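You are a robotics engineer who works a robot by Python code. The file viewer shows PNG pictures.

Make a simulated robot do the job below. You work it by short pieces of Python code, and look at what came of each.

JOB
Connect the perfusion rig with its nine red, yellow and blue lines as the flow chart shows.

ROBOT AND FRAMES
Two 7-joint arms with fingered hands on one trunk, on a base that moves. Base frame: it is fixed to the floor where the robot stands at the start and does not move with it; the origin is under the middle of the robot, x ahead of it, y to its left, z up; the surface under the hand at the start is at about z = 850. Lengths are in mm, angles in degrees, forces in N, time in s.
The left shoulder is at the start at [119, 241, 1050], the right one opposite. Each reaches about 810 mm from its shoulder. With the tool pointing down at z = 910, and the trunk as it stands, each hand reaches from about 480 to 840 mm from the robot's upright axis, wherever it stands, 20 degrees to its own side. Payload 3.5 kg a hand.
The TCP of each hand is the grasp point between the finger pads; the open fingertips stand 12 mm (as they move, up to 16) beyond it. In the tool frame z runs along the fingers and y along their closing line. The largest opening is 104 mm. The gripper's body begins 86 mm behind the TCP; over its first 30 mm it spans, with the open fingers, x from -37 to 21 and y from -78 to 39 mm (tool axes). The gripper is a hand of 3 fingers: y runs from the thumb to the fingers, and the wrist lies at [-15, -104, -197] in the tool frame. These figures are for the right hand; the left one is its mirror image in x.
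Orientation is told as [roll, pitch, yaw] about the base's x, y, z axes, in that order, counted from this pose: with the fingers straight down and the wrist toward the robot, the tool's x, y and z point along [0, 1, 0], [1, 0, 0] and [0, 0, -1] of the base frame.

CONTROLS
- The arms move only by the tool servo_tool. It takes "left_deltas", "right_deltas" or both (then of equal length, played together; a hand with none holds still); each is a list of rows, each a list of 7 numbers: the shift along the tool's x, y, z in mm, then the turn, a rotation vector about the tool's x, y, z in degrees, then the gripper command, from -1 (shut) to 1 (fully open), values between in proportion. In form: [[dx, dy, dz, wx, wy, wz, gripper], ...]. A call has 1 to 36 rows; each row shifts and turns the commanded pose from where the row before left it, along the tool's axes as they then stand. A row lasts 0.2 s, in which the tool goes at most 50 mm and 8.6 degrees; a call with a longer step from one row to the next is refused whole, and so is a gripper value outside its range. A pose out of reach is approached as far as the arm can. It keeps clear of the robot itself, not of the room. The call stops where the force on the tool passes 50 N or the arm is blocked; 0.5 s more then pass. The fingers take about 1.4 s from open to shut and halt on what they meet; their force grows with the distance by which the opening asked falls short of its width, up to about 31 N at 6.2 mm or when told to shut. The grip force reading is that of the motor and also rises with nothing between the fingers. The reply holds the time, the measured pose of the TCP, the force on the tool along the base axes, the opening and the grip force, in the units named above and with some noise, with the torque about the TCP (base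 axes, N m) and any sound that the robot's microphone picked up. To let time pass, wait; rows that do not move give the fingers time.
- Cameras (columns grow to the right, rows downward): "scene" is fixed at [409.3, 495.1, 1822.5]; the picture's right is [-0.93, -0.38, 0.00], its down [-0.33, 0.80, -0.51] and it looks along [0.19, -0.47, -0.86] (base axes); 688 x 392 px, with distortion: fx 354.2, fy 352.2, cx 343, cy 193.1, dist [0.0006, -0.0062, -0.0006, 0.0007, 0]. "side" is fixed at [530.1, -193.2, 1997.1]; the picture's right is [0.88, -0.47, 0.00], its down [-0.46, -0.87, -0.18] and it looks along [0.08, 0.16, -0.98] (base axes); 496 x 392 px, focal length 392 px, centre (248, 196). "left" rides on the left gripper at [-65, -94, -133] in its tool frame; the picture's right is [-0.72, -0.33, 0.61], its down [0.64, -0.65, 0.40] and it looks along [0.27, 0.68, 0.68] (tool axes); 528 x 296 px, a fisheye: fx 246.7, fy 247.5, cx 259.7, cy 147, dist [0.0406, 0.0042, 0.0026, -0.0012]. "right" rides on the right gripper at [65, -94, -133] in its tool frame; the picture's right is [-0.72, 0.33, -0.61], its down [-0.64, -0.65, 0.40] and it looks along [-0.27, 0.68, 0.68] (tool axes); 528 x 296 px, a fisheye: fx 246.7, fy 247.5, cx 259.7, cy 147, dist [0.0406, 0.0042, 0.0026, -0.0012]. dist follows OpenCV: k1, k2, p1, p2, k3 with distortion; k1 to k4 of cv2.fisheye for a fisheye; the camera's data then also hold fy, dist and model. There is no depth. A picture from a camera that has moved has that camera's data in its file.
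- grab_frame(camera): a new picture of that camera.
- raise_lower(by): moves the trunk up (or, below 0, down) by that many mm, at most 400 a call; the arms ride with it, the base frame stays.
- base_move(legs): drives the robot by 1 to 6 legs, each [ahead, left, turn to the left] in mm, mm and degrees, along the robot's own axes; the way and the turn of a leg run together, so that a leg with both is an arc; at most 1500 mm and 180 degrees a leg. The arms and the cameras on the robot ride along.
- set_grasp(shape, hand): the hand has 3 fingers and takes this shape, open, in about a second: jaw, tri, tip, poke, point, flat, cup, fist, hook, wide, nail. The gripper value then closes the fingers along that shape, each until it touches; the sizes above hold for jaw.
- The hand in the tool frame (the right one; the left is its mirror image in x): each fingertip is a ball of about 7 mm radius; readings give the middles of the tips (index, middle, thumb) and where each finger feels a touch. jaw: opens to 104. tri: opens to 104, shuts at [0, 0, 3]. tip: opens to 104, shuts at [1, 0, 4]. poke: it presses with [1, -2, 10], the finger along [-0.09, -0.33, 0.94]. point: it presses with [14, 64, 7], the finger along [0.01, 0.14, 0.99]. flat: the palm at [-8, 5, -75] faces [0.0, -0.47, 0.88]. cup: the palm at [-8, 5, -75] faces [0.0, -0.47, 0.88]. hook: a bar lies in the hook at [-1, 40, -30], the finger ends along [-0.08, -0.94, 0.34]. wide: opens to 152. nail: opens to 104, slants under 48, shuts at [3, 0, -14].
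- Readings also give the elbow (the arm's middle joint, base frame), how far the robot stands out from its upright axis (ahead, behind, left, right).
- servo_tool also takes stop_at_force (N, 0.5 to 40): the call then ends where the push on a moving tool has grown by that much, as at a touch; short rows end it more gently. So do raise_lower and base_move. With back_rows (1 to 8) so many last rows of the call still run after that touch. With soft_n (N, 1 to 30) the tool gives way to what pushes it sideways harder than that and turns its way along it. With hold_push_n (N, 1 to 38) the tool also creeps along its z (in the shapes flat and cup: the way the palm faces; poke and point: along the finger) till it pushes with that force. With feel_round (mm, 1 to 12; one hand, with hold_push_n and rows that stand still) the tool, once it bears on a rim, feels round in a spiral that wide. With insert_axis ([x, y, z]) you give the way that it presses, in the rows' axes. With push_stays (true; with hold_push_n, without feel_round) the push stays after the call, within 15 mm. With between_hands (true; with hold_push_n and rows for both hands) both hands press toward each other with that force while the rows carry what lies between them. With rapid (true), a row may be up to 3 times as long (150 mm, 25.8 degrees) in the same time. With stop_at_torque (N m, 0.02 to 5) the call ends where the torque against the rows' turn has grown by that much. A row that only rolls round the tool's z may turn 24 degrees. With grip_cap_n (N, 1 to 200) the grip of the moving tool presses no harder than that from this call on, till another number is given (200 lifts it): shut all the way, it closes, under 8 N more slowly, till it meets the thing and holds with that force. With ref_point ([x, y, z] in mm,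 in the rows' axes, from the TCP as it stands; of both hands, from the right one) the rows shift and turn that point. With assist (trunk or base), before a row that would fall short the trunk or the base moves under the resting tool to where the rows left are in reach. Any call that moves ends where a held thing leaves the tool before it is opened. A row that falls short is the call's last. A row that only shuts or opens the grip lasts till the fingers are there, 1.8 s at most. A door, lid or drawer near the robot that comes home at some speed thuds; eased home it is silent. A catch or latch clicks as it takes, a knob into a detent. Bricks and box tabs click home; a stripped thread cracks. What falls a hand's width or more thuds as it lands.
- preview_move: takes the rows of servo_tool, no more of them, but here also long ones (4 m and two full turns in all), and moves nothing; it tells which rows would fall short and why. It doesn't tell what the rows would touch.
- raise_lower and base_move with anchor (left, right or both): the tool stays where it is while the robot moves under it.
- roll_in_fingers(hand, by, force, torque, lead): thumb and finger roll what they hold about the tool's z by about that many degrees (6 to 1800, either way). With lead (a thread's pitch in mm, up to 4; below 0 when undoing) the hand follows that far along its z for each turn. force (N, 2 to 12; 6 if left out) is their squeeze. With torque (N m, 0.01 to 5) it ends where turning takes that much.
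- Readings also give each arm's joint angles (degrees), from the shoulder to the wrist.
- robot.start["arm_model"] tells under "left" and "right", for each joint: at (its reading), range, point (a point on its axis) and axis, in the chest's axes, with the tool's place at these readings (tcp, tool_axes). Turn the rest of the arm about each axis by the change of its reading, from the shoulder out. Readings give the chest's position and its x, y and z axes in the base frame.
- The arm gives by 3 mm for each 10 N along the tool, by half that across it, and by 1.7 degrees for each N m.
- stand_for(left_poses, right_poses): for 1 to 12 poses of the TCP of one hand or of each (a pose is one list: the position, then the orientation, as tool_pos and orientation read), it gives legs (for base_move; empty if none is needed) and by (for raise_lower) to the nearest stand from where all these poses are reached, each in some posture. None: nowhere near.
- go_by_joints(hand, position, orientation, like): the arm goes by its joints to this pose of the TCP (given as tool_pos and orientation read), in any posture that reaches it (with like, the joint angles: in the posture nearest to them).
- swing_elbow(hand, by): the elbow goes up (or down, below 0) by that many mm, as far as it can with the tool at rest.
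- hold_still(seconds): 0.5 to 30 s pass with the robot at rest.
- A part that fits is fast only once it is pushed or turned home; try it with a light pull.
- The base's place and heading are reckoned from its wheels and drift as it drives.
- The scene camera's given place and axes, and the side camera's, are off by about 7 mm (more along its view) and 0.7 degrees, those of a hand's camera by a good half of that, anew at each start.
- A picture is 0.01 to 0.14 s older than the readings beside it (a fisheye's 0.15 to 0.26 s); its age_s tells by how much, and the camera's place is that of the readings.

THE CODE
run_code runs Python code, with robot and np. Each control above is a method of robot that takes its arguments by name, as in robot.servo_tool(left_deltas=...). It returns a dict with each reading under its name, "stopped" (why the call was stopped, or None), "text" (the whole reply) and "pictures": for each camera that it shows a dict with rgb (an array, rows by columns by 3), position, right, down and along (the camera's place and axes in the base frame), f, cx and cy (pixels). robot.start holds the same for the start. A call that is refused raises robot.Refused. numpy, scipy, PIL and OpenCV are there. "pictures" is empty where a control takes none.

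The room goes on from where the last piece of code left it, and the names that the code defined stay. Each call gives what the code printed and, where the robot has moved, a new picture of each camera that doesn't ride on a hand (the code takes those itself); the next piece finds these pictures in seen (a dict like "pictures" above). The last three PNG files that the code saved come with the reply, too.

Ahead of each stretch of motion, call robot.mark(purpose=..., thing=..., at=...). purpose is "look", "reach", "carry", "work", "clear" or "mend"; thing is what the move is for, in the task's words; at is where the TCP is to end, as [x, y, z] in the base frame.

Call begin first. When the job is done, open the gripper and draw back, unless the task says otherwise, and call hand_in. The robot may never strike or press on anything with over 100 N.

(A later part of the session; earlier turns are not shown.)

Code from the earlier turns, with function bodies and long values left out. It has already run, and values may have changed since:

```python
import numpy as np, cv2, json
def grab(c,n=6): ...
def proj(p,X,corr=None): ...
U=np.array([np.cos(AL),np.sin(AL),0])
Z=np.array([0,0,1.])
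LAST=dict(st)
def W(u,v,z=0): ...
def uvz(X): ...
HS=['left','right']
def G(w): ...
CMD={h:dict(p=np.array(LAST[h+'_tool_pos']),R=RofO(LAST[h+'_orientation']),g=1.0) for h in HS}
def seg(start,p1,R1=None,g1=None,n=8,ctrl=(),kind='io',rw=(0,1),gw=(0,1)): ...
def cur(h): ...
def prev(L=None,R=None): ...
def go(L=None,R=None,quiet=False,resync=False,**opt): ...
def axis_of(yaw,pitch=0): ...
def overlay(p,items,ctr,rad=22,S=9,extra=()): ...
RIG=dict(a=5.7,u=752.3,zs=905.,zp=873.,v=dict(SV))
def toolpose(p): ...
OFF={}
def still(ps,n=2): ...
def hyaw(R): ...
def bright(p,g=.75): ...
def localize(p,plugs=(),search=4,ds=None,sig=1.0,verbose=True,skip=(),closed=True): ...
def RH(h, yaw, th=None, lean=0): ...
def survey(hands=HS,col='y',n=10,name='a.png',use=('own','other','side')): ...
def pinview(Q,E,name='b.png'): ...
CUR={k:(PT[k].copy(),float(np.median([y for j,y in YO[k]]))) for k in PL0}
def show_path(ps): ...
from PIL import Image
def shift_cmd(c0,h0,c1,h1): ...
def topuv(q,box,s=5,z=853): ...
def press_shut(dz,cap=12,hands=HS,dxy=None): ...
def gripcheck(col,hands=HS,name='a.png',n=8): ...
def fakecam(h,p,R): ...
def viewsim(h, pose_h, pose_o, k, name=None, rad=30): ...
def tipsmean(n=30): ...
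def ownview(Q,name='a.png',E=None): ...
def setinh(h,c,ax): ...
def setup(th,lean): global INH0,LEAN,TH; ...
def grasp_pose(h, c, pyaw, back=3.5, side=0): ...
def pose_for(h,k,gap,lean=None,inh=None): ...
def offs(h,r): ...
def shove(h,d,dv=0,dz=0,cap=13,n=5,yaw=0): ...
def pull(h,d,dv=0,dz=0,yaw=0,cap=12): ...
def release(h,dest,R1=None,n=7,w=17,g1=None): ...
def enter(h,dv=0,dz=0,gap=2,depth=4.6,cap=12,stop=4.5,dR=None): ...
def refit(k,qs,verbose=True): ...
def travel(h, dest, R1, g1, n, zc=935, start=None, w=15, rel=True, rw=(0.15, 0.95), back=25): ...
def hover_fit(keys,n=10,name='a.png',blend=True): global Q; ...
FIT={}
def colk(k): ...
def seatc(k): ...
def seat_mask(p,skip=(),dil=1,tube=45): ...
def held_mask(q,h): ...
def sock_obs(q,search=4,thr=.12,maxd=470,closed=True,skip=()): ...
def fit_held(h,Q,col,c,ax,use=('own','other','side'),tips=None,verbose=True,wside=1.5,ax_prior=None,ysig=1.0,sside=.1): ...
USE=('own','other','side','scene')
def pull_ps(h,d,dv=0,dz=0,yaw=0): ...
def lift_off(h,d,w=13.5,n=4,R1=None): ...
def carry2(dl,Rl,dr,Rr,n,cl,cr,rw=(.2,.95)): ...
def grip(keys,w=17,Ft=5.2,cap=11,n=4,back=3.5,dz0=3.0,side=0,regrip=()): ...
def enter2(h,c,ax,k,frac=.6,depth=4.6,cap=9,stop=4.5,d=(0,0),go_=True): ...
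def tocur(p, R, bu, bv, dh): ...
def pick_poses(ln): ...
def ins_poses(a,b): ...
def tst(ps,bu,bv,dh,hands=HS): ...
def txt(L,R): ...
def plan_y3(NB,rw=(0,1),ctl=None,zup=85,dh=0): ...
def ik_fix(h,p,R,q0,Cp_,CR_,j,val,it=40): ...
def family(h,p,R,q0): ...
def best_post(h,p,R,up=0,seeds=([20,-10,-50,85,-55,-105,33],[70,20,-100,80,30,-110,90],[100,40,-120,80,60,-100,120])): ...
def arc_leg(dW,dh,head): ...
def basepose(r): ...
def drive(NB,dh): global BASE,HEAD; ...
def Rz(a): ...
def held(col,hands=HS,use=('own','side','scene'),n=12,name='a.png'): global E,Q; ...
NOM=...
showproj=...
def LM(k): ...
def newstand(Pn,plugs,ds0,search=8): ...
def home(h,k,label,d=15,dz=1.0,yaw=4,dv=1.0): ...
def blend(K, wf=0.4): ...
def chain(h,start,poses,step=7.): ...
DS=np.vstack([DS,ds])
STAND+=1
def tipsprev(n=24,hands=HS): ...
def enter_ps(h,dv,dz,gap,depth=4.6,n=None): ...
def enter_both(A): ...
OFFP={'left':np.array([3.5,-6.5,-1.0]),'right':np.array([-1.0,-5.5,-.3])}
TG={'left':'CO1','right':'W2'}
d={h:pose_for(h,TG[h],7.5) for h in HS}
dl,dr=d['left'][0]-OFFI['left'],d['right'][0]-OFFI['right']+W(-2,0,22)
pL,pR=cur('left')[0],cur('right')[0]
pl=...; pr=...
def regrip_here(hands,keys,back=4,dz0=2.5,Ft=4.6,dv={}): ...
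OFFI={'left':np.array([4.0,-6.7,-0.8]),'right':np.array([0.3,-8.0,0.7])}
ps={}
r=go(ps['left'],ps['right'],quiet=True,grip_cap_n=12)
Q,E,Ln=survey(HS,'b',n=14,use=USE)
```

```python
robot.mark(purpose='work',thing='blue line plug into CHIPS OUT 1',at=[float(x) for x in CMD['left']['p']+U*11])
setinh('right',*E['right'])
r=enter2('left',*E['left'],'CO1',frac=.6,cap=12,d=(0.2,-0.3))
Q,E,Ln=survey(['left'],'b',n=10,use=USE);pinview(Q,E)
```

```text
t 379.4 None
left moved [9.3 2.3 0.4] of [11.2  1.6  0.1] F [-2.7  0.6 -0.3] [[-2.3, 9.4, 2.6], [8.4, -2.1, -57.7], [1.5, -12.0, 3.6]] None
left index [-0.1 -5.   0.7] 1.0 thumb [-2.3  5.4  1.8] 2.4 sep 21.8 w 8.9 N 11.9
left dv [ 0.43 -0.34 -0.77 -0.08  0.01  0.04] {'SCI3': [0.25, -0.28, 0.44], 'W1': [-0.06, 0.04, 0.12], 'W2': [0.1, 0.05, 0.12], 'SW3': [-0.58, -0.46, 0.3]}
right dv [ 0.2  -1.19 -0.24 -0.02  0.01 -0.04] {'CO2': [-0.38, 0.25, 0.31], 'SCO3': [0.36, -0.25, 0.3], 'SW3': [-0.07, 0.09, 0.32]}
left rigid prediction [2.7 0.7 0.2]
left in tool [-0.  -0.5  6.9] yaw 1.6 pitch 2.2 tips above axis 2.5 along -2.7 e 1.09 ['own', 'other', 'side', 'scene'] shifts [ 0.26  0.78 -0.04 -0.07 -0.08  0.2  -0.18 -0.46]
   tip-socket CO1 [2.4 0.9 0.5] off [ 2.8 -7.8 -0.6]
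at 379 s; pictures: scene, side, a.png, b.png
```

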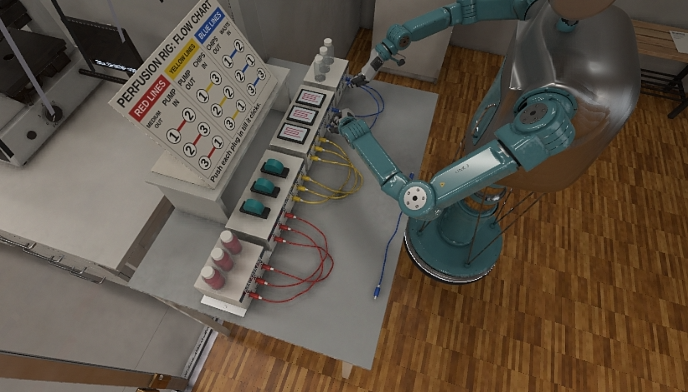

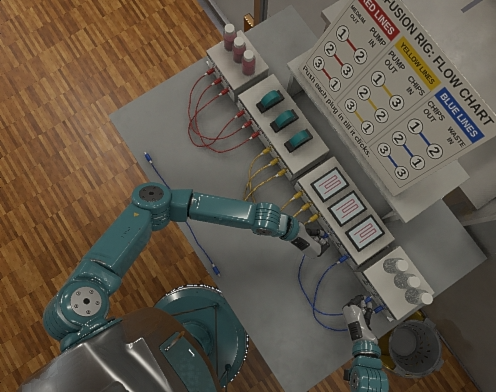

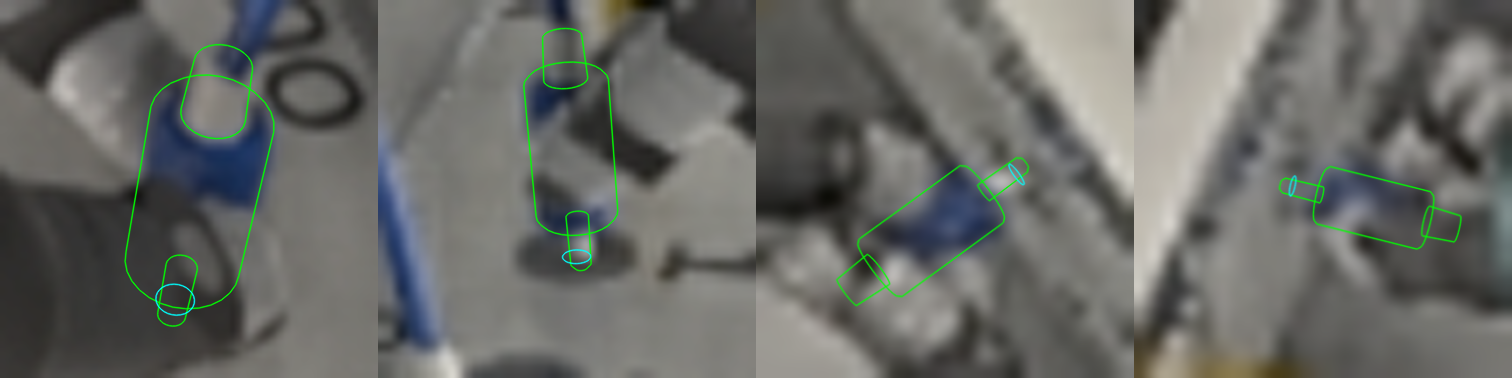

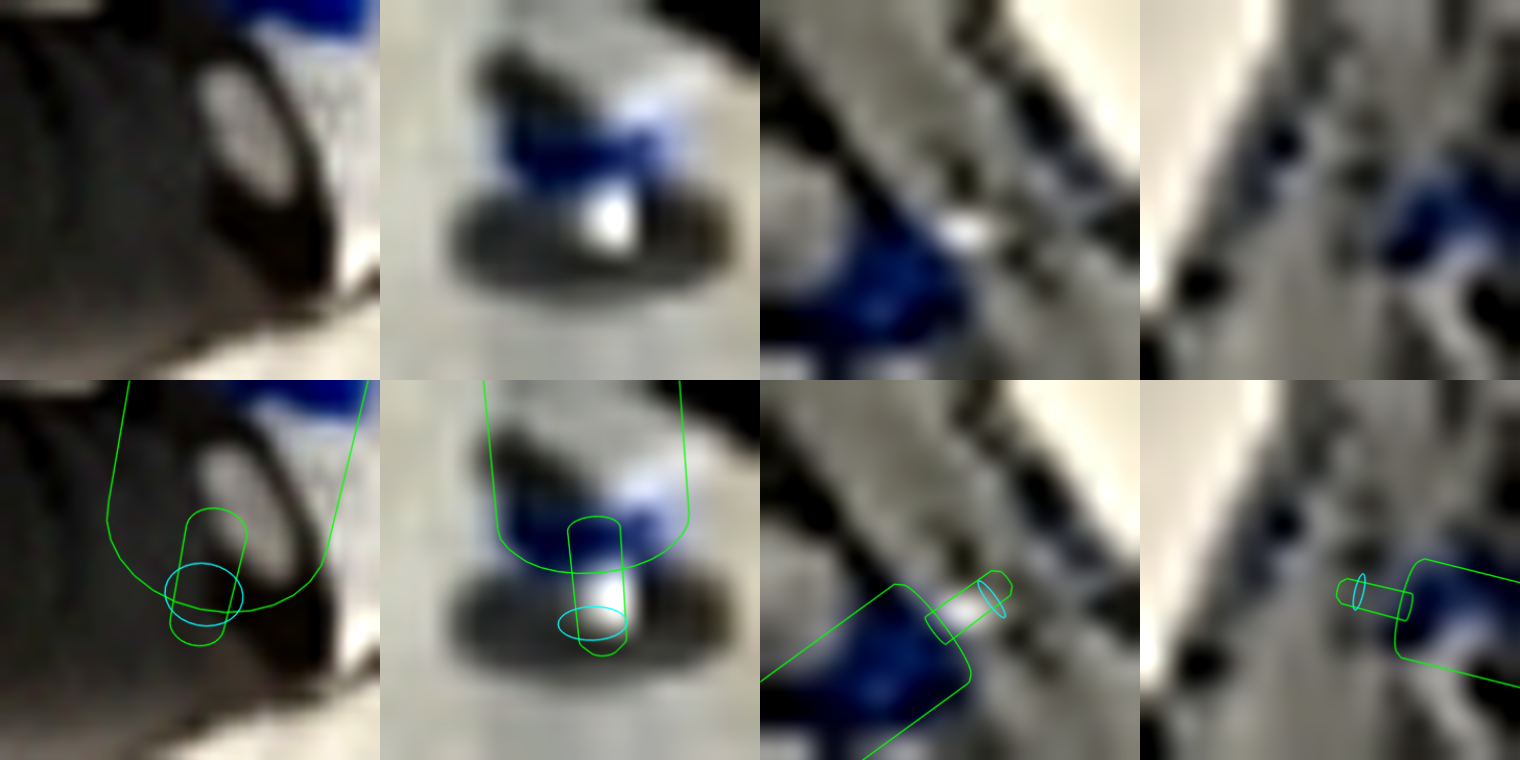

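```python
r=home('left','CO1','blue line plug in CHIPS OUT 1',d=15,dz=1.0,dv=0.5)
```

```text
t 381.3 None HEARD snap
left moved [11.7  0.6  2.4] F [-13.9   1.    3.7] [[-0.9, 8.4, 2.8], [8.9, -3.1, -59.0], [-1.1, -10.1, 3.4]]
left index [-1.1 -2.9  0.6] 1.4 thumb [-0.9  4.3  1.5] 1.4 sep 18.5 w 8.1 N 14.3
t 382.8 None HEARD None
left moved [-5.9  0.9 -1.5] F [4.  0.7 0.6]
left index [ 1.  -3.5  0.8] 0.2 thumb [-2.4  4.9  1.6] 2.4 sep 19.2 w 8.2 N 11.9
DONE CO1
at 383 s; pictures: scene, side
```

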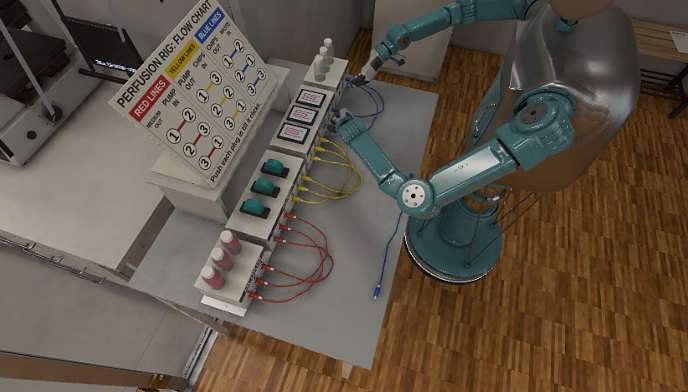

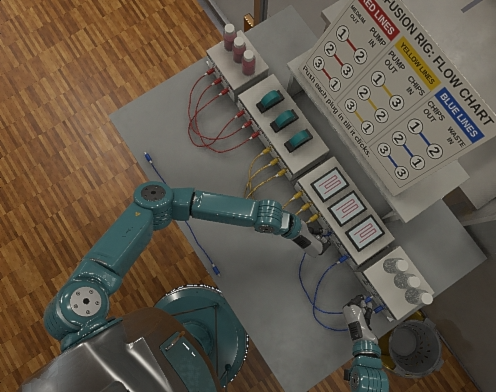

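```python
p1=CMD['right']['p']+W(1.5,-0.7,-17.9)
pl=lift_off('left',W(-16,0,32),n=5,R1=RH('left',RIG['a']-90,lean=-4.5))
pr=[cur('right')]+seg(cur('right'),p1,None,None,4)
pl=still(pl,2);pr=still(pr,3)
s=txt(pl,pr);print(s)
if s=='ok':
    robot.mark(purpose='carry',thing='blue line plug to WASTE IN 2',at=[float(x) for x in p1])
    r=go(pl,pr,quiet=True,grip_cap_n=12);print(r['stopped'],r.get('heard'),r.get('right_mean force'),r.get('left_mean force'));offs('right',r)
    Q,E,Ln=survey(['right'],'b',n=14,use=USE);pinview(Q,E)
```

```text
ok
None None [0.09, 0.06, -0.3] [-0.07, 0.31, 0.22]
right index [-0.1 -4.4 -0.5] -0.1 thumb [1.4 6.1 1.1] 1.3 sep 23.2 w 2.8 N 5.4
left dv [-0.42 -0.79  0.85 -0.05 -0.02  0.03] {'SCI3': [0.86, 0.01, 0.39], 'SCO1': [-1.04, -0.54, 0.45], 'CO2': [-0.1, 0.27, 0.25], 'SCO3': [-0.31, -0.48, 0.3], 'W1': [0.04, 0.06, 0.12], 'W2': [0.05, -0.04, 0.25]}
right dv [ 0.84 -0.61 -0.27  0.02  0.01 -0.09] {'SCO1': [0.39, 0.17, 0.3], 'CO2': [-0.42, 0.18, 0.25], 'SCO3': [0.2, -0.29, 0.3], 'SW3': [-0.06, 0.02, 0.3]}
right rigid prediction [-6.  -0.2  0.5]
right in tool [-0.6 -0.4  7.9] yaw -1.8 pitch -0.4 tips above axis 2.1 along -3.2 e 0.83 ['own', 'other', 'side', 'scene'] shifts [ 0.28 -0.04 -0.03  0.06 -0.03  0.13 -0.03  0.27]
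   tip-socket W2 [-5.3 -0.4  1.5] off [-0.3 -7.6  1.2]
at 385 s; pictures: scene, side, a.png, b.png
```

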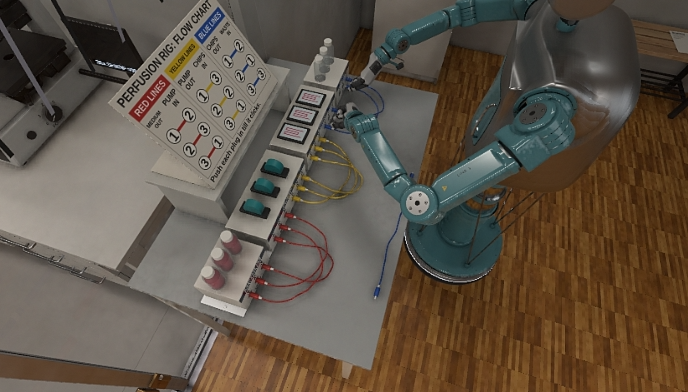

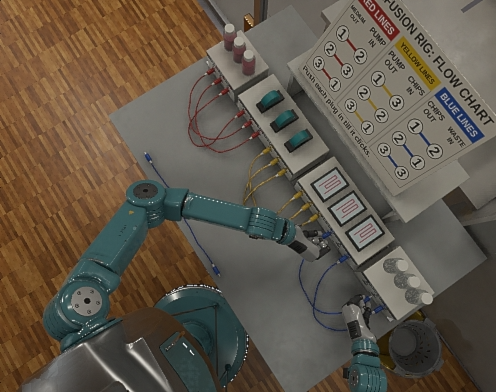

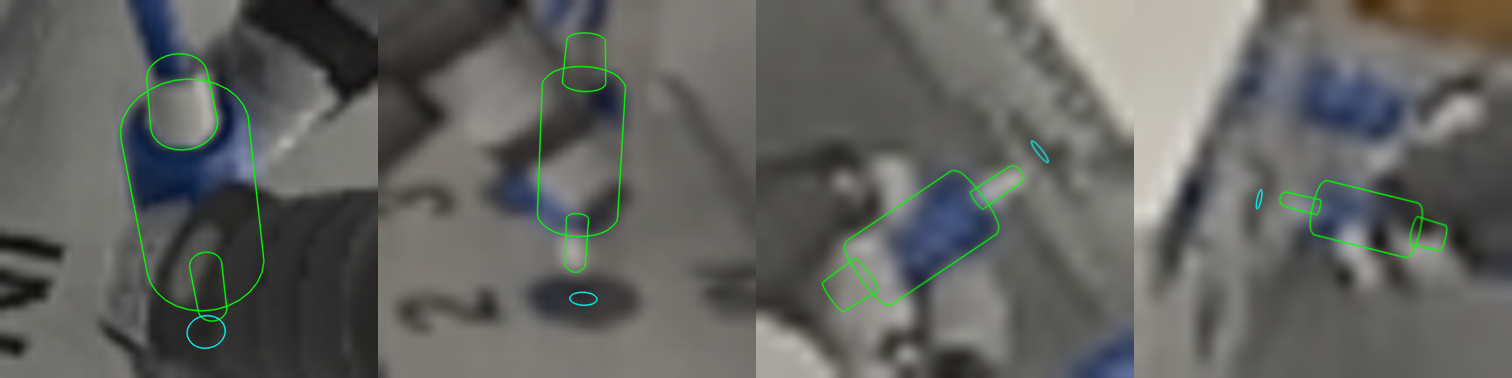

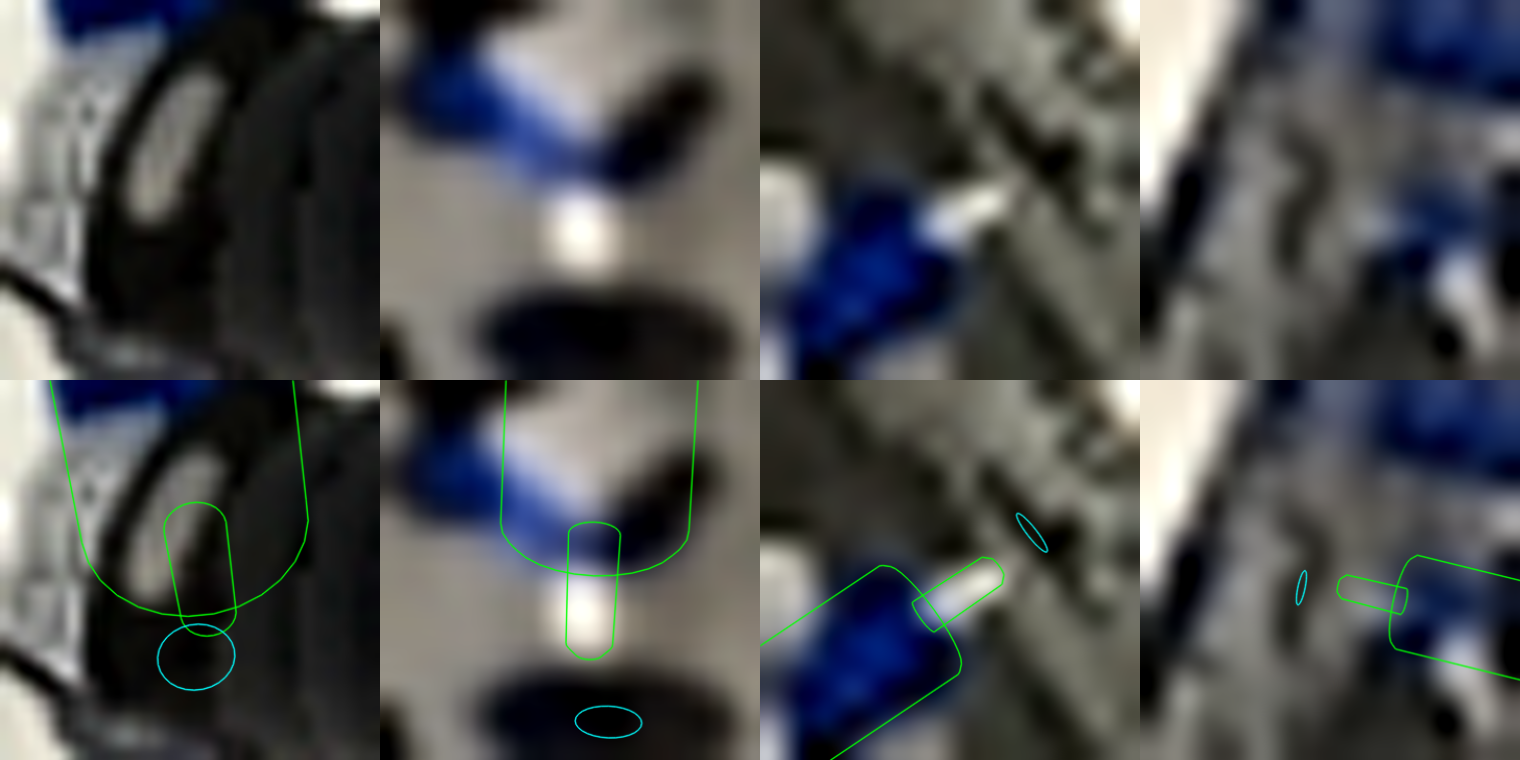

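```python
robot.mark(purpose='work',thing='blue line plug into WASTE IN 2',at=[float(x) for x in CMD['right']['p']+U*10])
setinh('right',*E['right'])
r=enter('right',0.5,-1.4,5.3,cap=12)
Q,E,Ln=survey(['right'],'b',n=10,use=USE);pinview(Q,E)
```

```text
t 387.3 None
right moved [ 8.3 -1.2 -0.7] F [-2.3 -0.2  0.2] [[1.8, 7.9, 5.3], [-8.7, -2.8, -58.0], [0.4, -13.0, 4.6]] None
right index [ 0.5 -4.1 -0.8] 0.1 thumb [-0.9  5.  -0.4] -1.3 sep 21.0 w 1.8 N 12.0
left dv [-0.15 -0.8   0.8  -0.05 -0.02  0.05] {'SCI3': [0.75, -0.0, 0.38], 'SCO1': [-1.07, -0.45, 0.44], 'CO2': [-0.11, 0.25, 0.26], 'SCO3': [-0.3, -0.46, 0.3], 'W1': [0.05, 0.05, 0.12]}
right dv [ 0.54 -1.02  0.35 -0.02 -0.01 -0.04] {'SCO1': [0.35, 0.01, 0.3], 'CO2': [-0.46, 0.16, 0.25], 'SCO3': [0.13, -0.26, 0.3], 'SW3': [0.05, 0.1, 0.32]}
right rigid prediction [ 3.3 -0.1 -0.3]
right in tool [ 0.2 -1.1  6.7] yaw 0.6 pitch 0.4 tips above axis 0.5 along -1.9 e 1.06 ['own', 'other', 'side', 'scene'] shifts [ 0.1  -0.03  0.01 -0.08  0.09 -0.04 -0.29  0.14]
   tip-socket W2 [1.9 0.1 0.1] off [-1.5 -7.8  0.8]
at 387 s; pictures: scene, side, a.png, b.png
```

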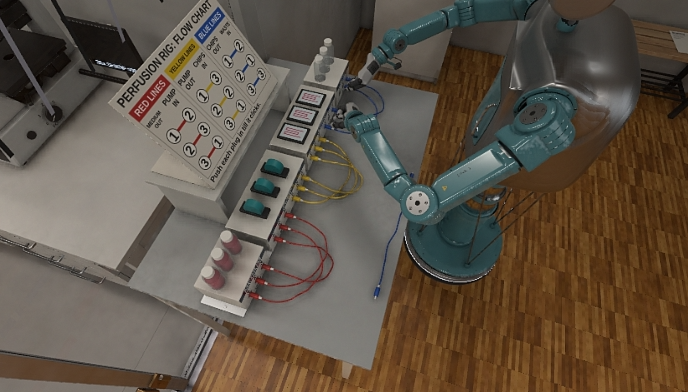

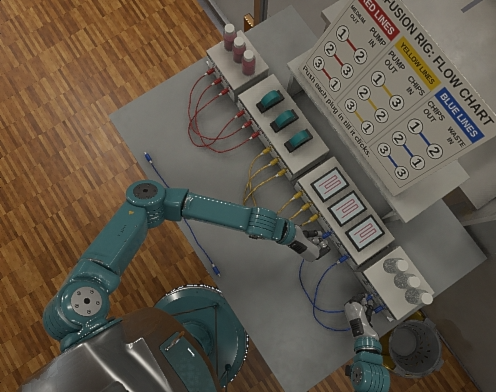

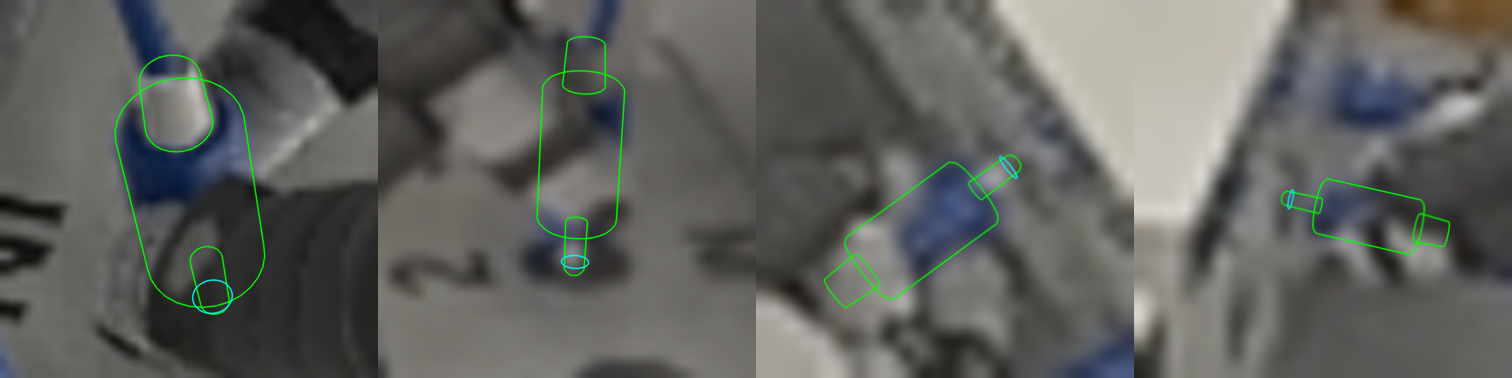

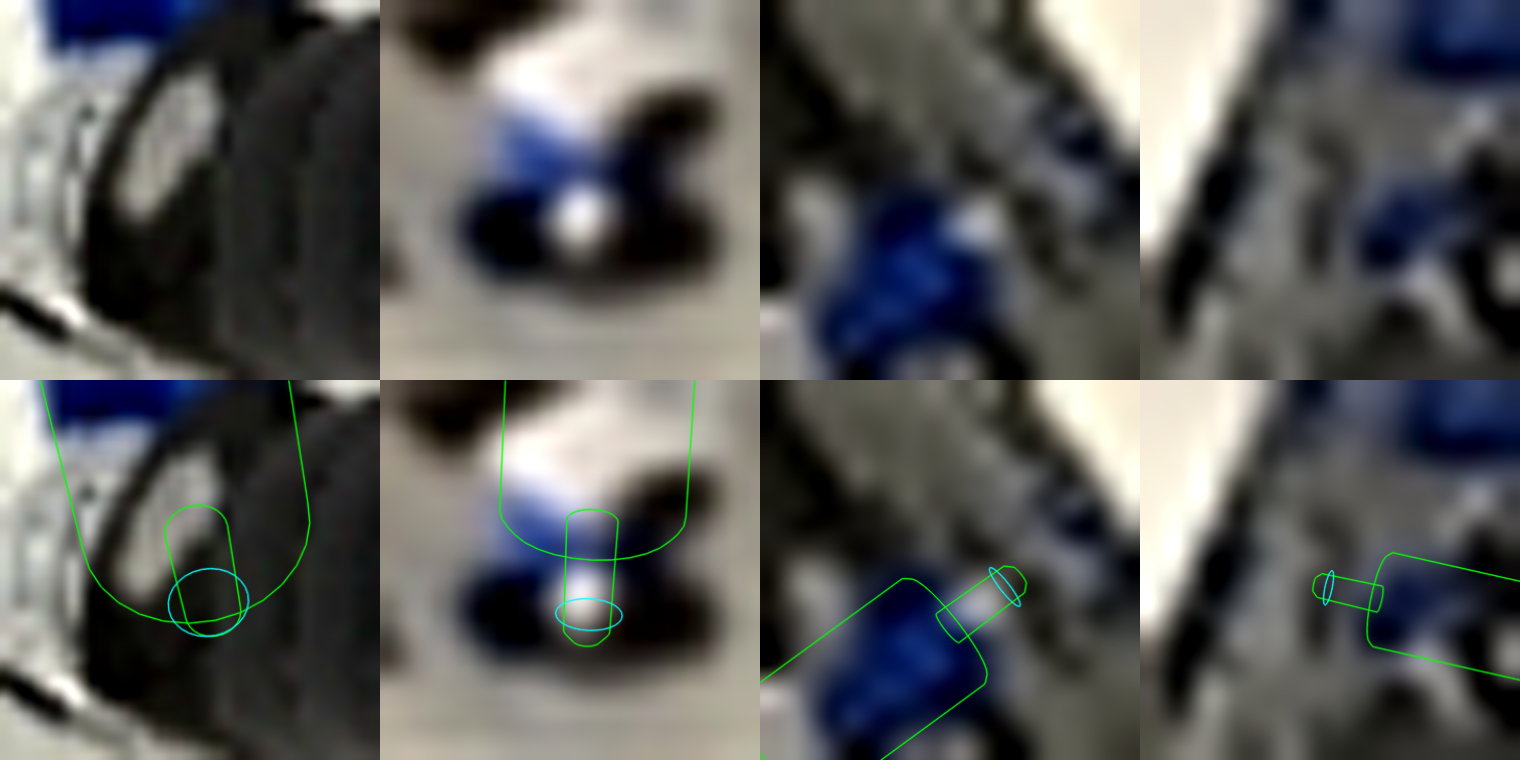

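```python
r=home('right','W2','blue line plug in WASTE IN 2',d=15,dz=0.9)
Ps={c:grab(c,14) for c in ['side','scene']}
for k in ['B3L','B3R']:
    f=refit(k,[(Ps['side'],None),(Ps['scene'],None)]);CUR[k]=(f[0][0],f[0][1])
Image.fromarray(np.vstack([topuv(Ps[c],(390,770,-620,260),1.7,855) for c in ['side','scene']])).save('a.png')
def plan_b3(NB,zup=70):
    gl=grasp_pose('left',*CUR['B3L']);gr=grasp_pose('right',*CUR['B3R'])
    dl,Rl=tocur(gl[0]+Z*zup-OFFP['left'],gl[1],*NB,0);dr,Rr=tocur(gr[0]+Z*zup-OFFP['right'],gr[1],*NB,0)
    p0,R0_,g=cur('right');a=[(p0,R0_,G(14))]
    pr=a+seg(a[0],dr,Rr,G(17),19,[p0+W(-4,0,55),p0+W(-30,0,75),dr+W(50,0,15)],'io',(.18,1),(.4,.8))
    p0,R0_,g=cur('left')
    pl=seg(cur('left'),dl,Rl,G(17),20,[p0+W(-50,0,20),dl+W(50,0,15)],'io',(0,1),(.4,.8))
    return pl,pr
for NB in [(139,-10),(139,-50),(139,-90),(139,-130),(110,-10),(110,-60),(110,-100),(80,-10),(80,-80)]:
    pl,pr=plan_b3(NB);pl=pl+seg(pl[-1],pl[-1][0]-Z*75,n=4);pr=pr+seg(pr[-1],pr[-1][0]-Z*75,n=4)
    print(NB,txt(pl,pr))
```

```text
t 388.8 None HEARD snap
right moved [ 8.8  1.3 -0.4] F [-15.6  -1.7   2.4] [[1.9, 7.6, 5.4], [-8.7, -2.8, -58.0], [1.4, -13.1, 2.6]]
right index [-1.  -3.6 -1.7] -1.6 thumb [-0.8  5.6  1.5] 0.0 sep 20.9 w 2.6 N 14.2
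t 390.3 None HEARD None
right moved [-2.9 -2.3 -0.7] F [ 2.6 -0.5 -0.4]
right index [-1.1 -2.5 -1.2] -1.4 thumb [1.3 5.5 2.2] 2.0 sep 22.1 w 0.9 N 12.2
DONE W2
B3L side [440.9 189.  856.6] 95.0 0.8
B3L scene [440.4 188.5 856.6] 94.6 0.97
B3R side [ 428.4 -207.1  856.6] -84.9 0.6
B3R scene [ 430.8 -205.2  856.6] -95.3 1.63
(139, -10) left  row 15, 16, 17, 18, 19, 20 (row 15: the arm would meet the robot's body; short by 14.0 mm and 4.0 degrees; another posture of the
(139, -50) left  row 17, 18, 19, 20 (row 17: the arm would meet the robot's body; short by 7.0 mm and 3.0 degrees; another posture of the arm reac
(139, -90) left  row 14, 15 (row 14: joint 4 at its end (1 is at the shoulder); short by 9.0 mm and 2.0 degrees; another posture of the arm reache
(139, -130) left  row 13, 14, 15, 17 (row 13: joint 4 at its end (1 is at the shoulder); short by 7.0 mm and 1.0 degrees; another posture of the ar
(110, -10) right row 18, 19, 20 (row 18: the arm would meet the robot's body; short by 11.0 mm and 4.0 degrees; another posture of the arm reaches
(110, -60) right row 17, 18, 19, 20 (row 17: the arm would meet the robot's body; short by 18.0 mm and 5.0 degrees; another posture of the arm rea
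(110, -100) right row 16, 17, 18, 19, 20 (row 16: the arm would meet the robot's body; short by 8.0 mm and 2.0 degrees; the last pose is in reach w
(80, -10) ok
(80, -80) ok
at 390 s; pictures: scene, side, a.png
```

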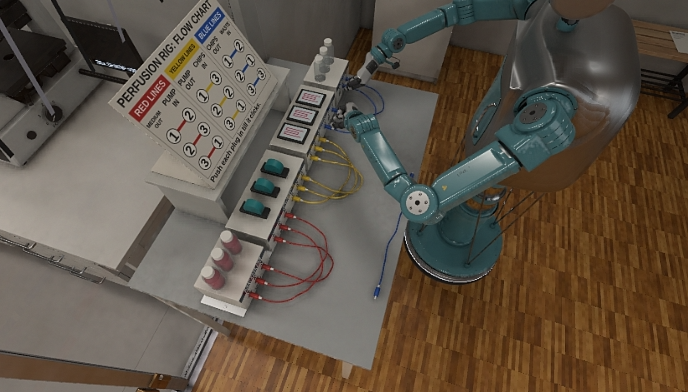

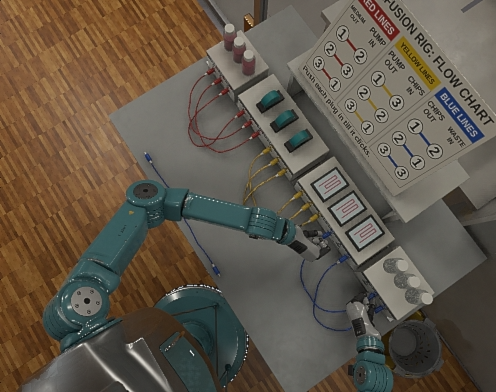

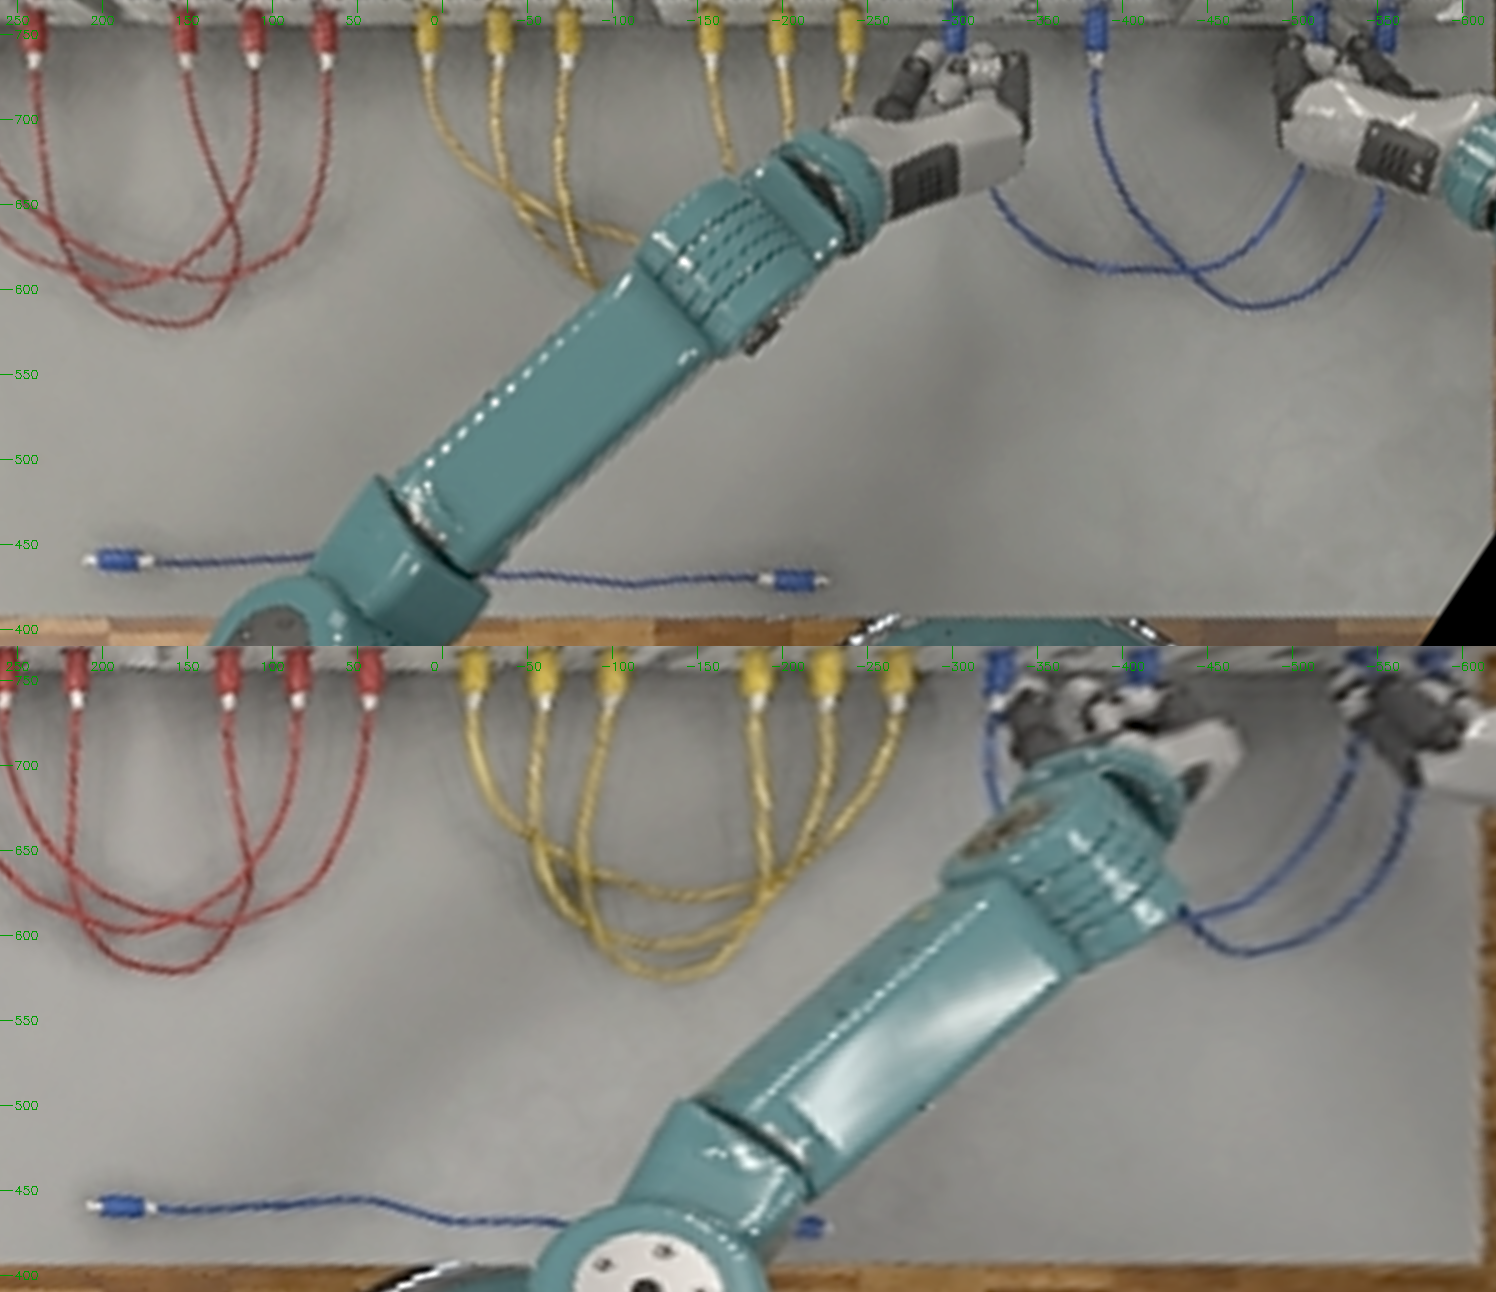

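```python
NB=(58,-55)
pl,pr=plan_b3(NB,70)
s=txt(pl+seg(pl[-1],pl[-1][0]-Z*75,n=4),pr+seg(pr[-1],pr[-1][0]-Z*75,n=4));print(s);show_path(pl);show_path(pr);prev(pl,pr)
if s=='ok':
    robot.mark(purpose='clear',thing='blue line plug in WASTE IN 2',at=[float(x) for x in pr[-1][0]])
    r=go(pl,pr)
    if not r['stopped']:
        robot.mark(purpose='reach',thing='last blue line',at=[float(x) for x in CUR['B3R'][0]+Z*70])
        r=drive(NB,0);Pn={h:grab(h,10) for h in HS};LOOSE=['B3L','B3R'];showproj(Pn,DS[STAND])
```

```text
ok
[[712, -292, 930, -82], [707, -291, 932, -79], [700, -288, 934, -75], [692, -283, 936, -71], [682, -276, 938, -67], [671, -267, 940, -62], [659, -256, 941, -56], [646, -243, 942, -51], [632, -229, 943, -45], [618, -214, 943, -40], [604, -199, 943, -34], [590, -185, 942, -28], [577, -172, 942, -23], [565, -160, 940, -18], [554, -151, 939, -13], [544, -145, 937, -8], [536, -140, 936, -4], [529, -137, 934, -1], [524, -136, 933, 2], [519, -135, 932, 5]]
[[737, -497, 895, 97], [736, -497, 902, 97], [735, -497, 909, 97], [733, -497, 917, 97], [730, -497, 925, 97], [724, -498, 932, 93], [717, -499, 939, 87], [706, -500, 945, 80], [692, -501, 949, 72], [676, -503, 951, 65], [657, -506, 952, 57], [636, -509, 952, 50], [614, -512, 950, 42], [592, -514, 947, 35], [572, -517, 944, 29], [554, -519, 941, 23], [539, -520, 938, 17], [527, -521, 935, 13], [518, -521, 933, 8], [511, -522, 931, 5]]
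left_deltas 20 max step 20.7 5.7
right_deltas 20 max step 22.1 7.6
every row is in reach
left fingertips at the last pose, as now bent (base frame): [[544.0, -79.0, 929.0], [525.0, -111.0, 970.0], [516.0, -82.0, 927.0]]
right fingertips at the last pose, as now bent (base frame): [[568.0, -470.0, 927.0], [551.0, -434.0, 978.0], [547.0, -473.0, 929.0]]
t 394.8 stopped: None
  left [[530.7, -82.3, 931.3], [44.9, -4.9, 5.1], [-0.1, 1.2, -0.6], 15.9, 0.1]
  right [[559.9, -469.2, 932.2], [-44.8, -5.0, 5.7], [-0.2, 0.3, 0.5], 13.4, 0.1]
  extra {"left joints allow a turn about the tool's z of": [50.0, -70.0], "right joints allow a turn about the tool's z of": [30.0, -50.0]}
leg [-81.4 325.3   0. ]
t 397.2 stopped: None
  left [[419.1, 225.1, 931.6], [44.9, -4.9, 5.2], [-0.1, -0.5, -0.7], 15.9, 0.0]
  right [[449.4, -158.8, 931.6], [-44.8, -5.0, 5.9], [0.0, 1.5, 0.1], 13.4, 0.1]
base [ 59.4 -65.1] 5.83 [65.3, -54.6, 5.8] {'left': array([ 0.4,  0.7, -0.1]), 'right': array([-1.2,  1.9,  0.6])}
at 397 s; pictures: scene, side, a.png
```

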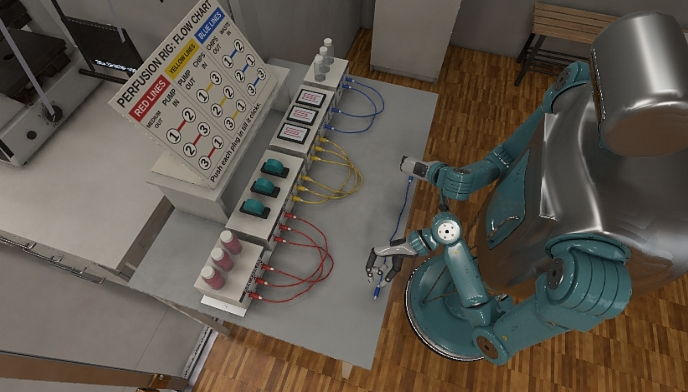

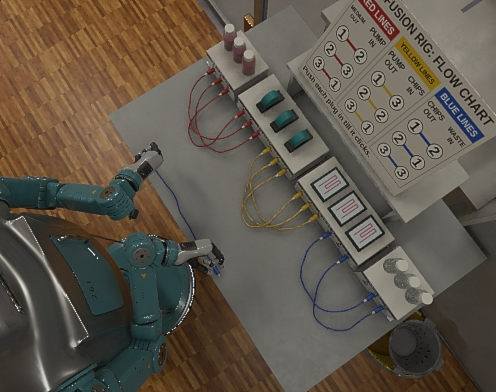

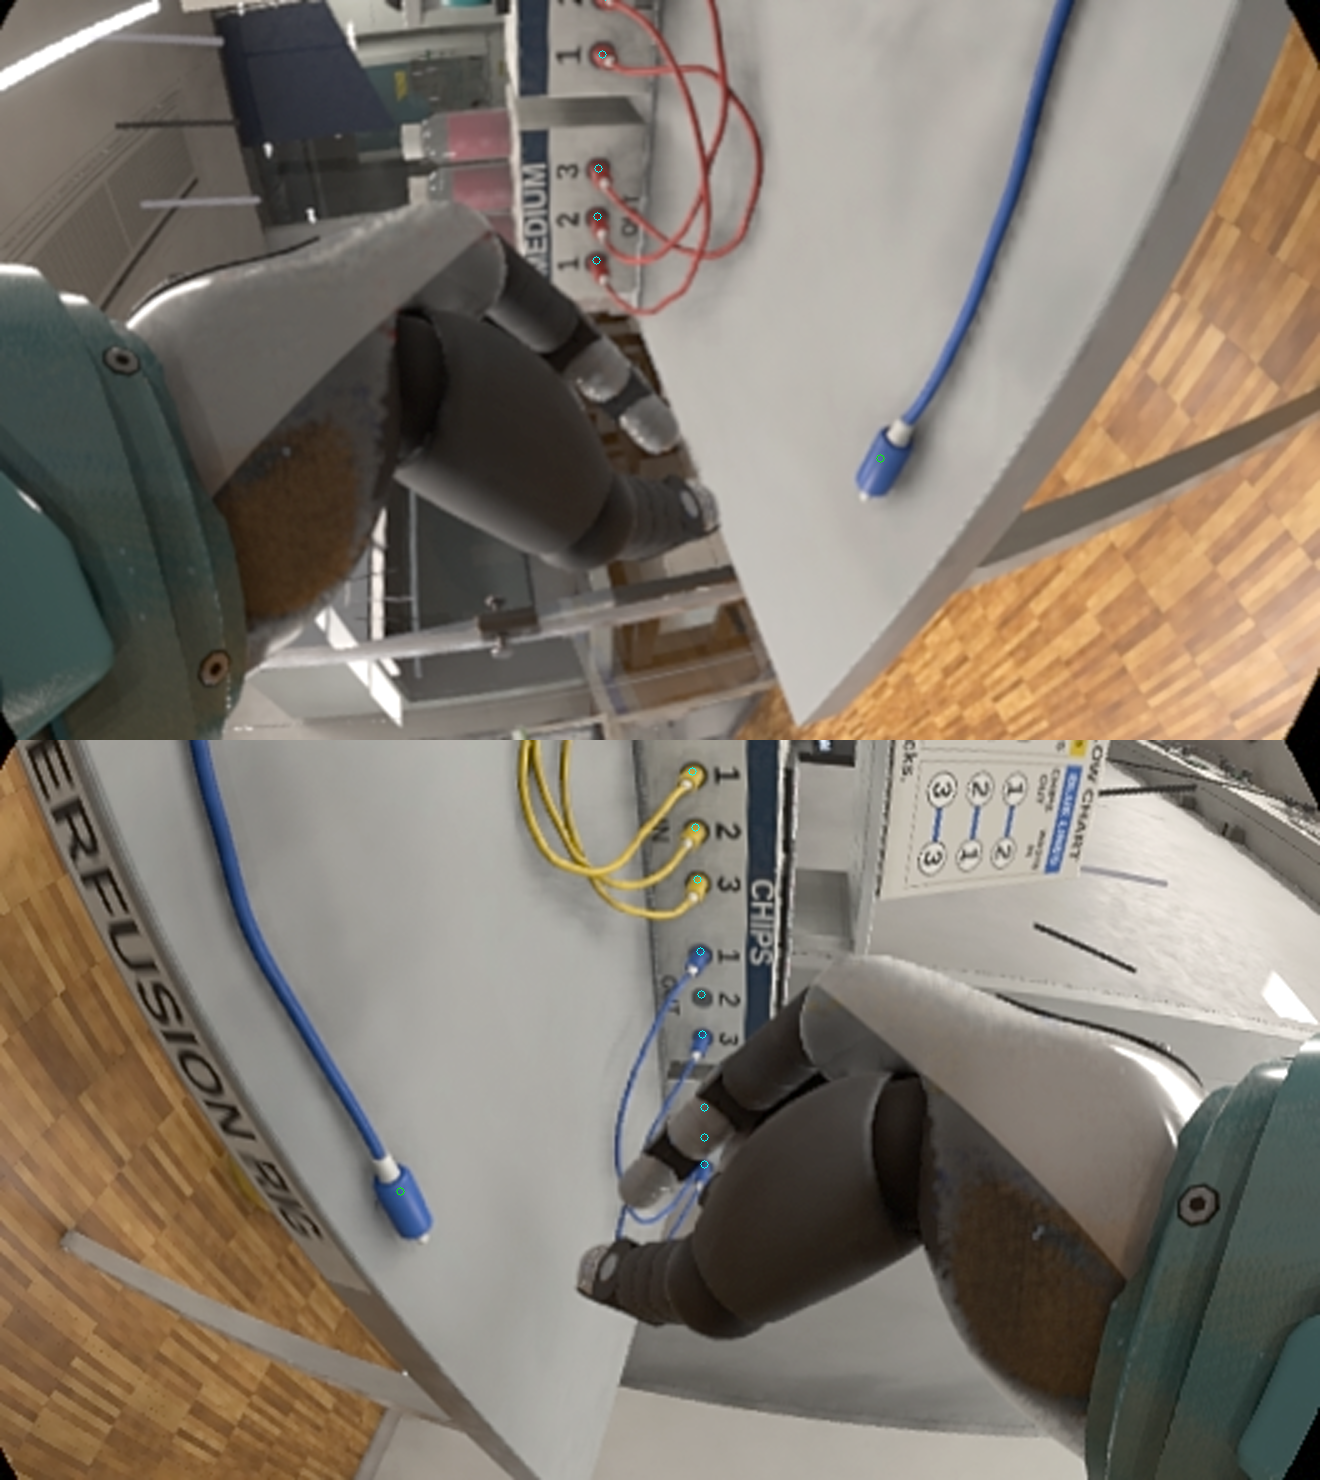

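```python
ds,Q=newstand(Pn,{'left':['B3L'],'right':['B3R']},DS[STAND]+[0,2,0],search=5)
DS=np.vstack([DS,ds]);STAND+=1
K={'left':'B3L','right':'B3R'}
for h,k in K.items():
    OFF[h]=toolpose(Q[h])[0]-CMD[h]['p'];f=refit(k,[(Q[h],None)])[0];FIT[k]=(f[0],f[1]);print(h,OFF[h].round(1),uvz(CUR[k][0]).round(1),CUR[k][1],LAST[h+'_fingertips'])
Image.fromarray(np.hstack([overlay(bright(Q[h]),[(FIT[k][0],axis_of(FIT[k][1]))],proj(Q[h],FIT[k][0]),35,8,extra=[np.array([W(407,v,850.2) for v in np.linspace(-25,25,5)+uvz(FIT[k][0])[1]])]) for h,k in K.items()])).save('a.png')
```

```text
left dv [ 1.64 -1.31 -0.95 -0.03  0.   -0.01] {'SM3': [0.29, -0.11, 0.3], 'SPI1': [-0.25, 0.07, 0.3]}
left B3L [-1.5 -1.9  0. ] -0.9 0.98
right dv [-0.46  0.73 -1.08  0.01  0.01  0.  ] {'SCI1': [-0.06, 0.04, 0.31], 'SCI2': [0.4, -0.23, 0.33], 'SCI3': [-0.33, 0.16, 0.32]}
right B3R [-2.2  0.6  0. ] -0.8 1.16
ds [ 6.76  2.52 -0.63] dv [ 0.13 -0.31 -0.55 -0.03  0.06 -0.04 -0.05  0.35 -0.8   0.02  0.08  0.03] rms 0.61
B3L left [440.8 188.7 856.6] 94.0 0.98
left [10.2  0.2 -1.6] [440.9 189.  856.6] 94.9662806431608 [[-1.0, 14.0, 4.1], [9.1, -4.2, -47.3], [0.3, -16.8, 3.4]]
B3R right [ 428.3 -206.9  856.6] -85.8 1.17
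right [ 1.8  0.5 -1.1] [ 428.4 -207.1  856.6] -84.8581425265946 [[-0.6, 14.8, 3.6], [-9.0, -3.9, -46.5], [-1.2, -16.4, 2.9]]
at 397 s; pictures: a.png
```

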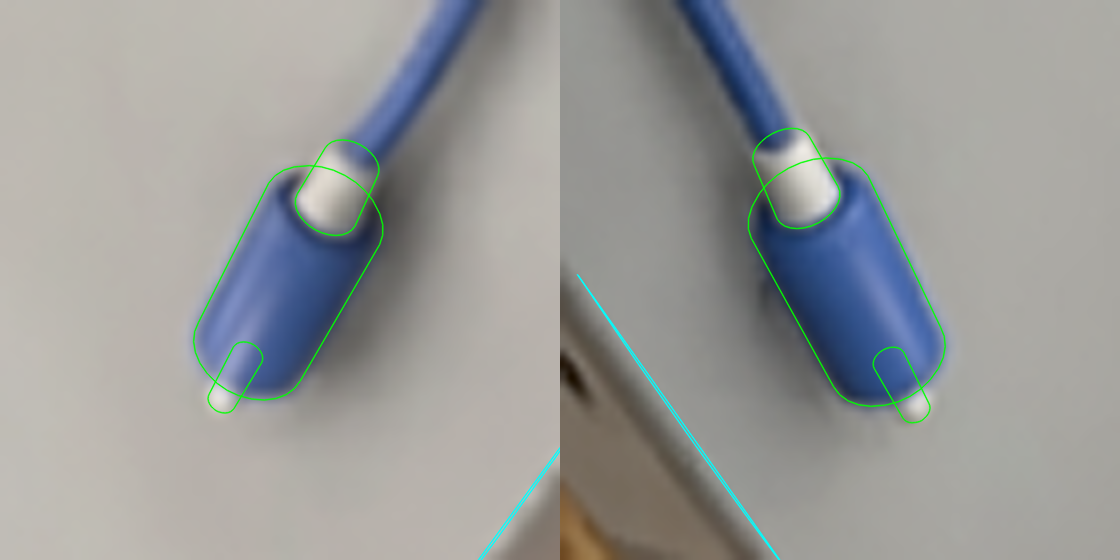

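```python
for h,k in K.items(): CUR[k]=((FIT[k][0]+CUR[k][0])/2,(FIT[k][1]+CUR[k][1])/2)
robot.mark(purpose='reach',thing='plugs of the last blue line',at=[float(x) for x in CUR['B3L'][0]-OFF['left']])
r=grip(K,dz0=2.6,Ft=5.2,cap=12,n=9,back=3.3)
Q={h:localize(grab(h,10))['q'] for h in HS};ownview(Q);print(r['left_joint angles'],r['right_joint angles'])
```

```text
left press 3.8 [None, None, [-1.9, -19.3, 11.8]] [[-1.0, 14.0, 4.1], [9.1, -4.2, -47.3], [0.6, -15.7, 1.6]]
right press 4.5 [None, None, [0.6, -19.0, 12.1]] [[-0.6, 14.8, 3.6], [-9.0, -3.9, -46.5], [-1.5, -15.9, 1.9]]
t 401.8 None
left F [-0.09, 0.34, 4.63] [[-0.9, 9.1, 3.4], [9.0, -4.0, -55.2], [1.8, -12.3, 2.2]]
left index [-1.1 -4.2  0.6] 1.6 thumb [-1.5  5.   1. ] 1.3 sep 21.6 w 10.5 N 12.1
right F [-0.44, 0.37, 4.91] [[0.9, 7.9, 4.7], [-9.4, -3.4, -54.5], [-2.3, -13.3, 1.7]]
right index [ 1.4 -3.9  0.2] 1.5 thumb [1.6 4.3 2. ] 2.2 sep 21.6 w 5.8 N 11.6
left dv [ 0.03 -0.11  0.25 -0.01 -0.02 -0.01] {'SM3': [0.21, 0.0, 0.3], 'SPI1': [-0.31, -0.03, 0.34]}
right dv [ 0.19  1.08  0.24 -0.   -0.02  0.08] {'SCI1': [-0.01, -0.06, 0.3], 'SCI2': [0.12, -0.18, 0.43]}
[-0.7, 15.4, -38.3, 119.9, -50.2, -91.4, 17.9] [6.7, 1.1, -51.4, 106.7, -59.3, -101.1, 22.3]
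at 402 s; pictures: scene, side, a.png
```

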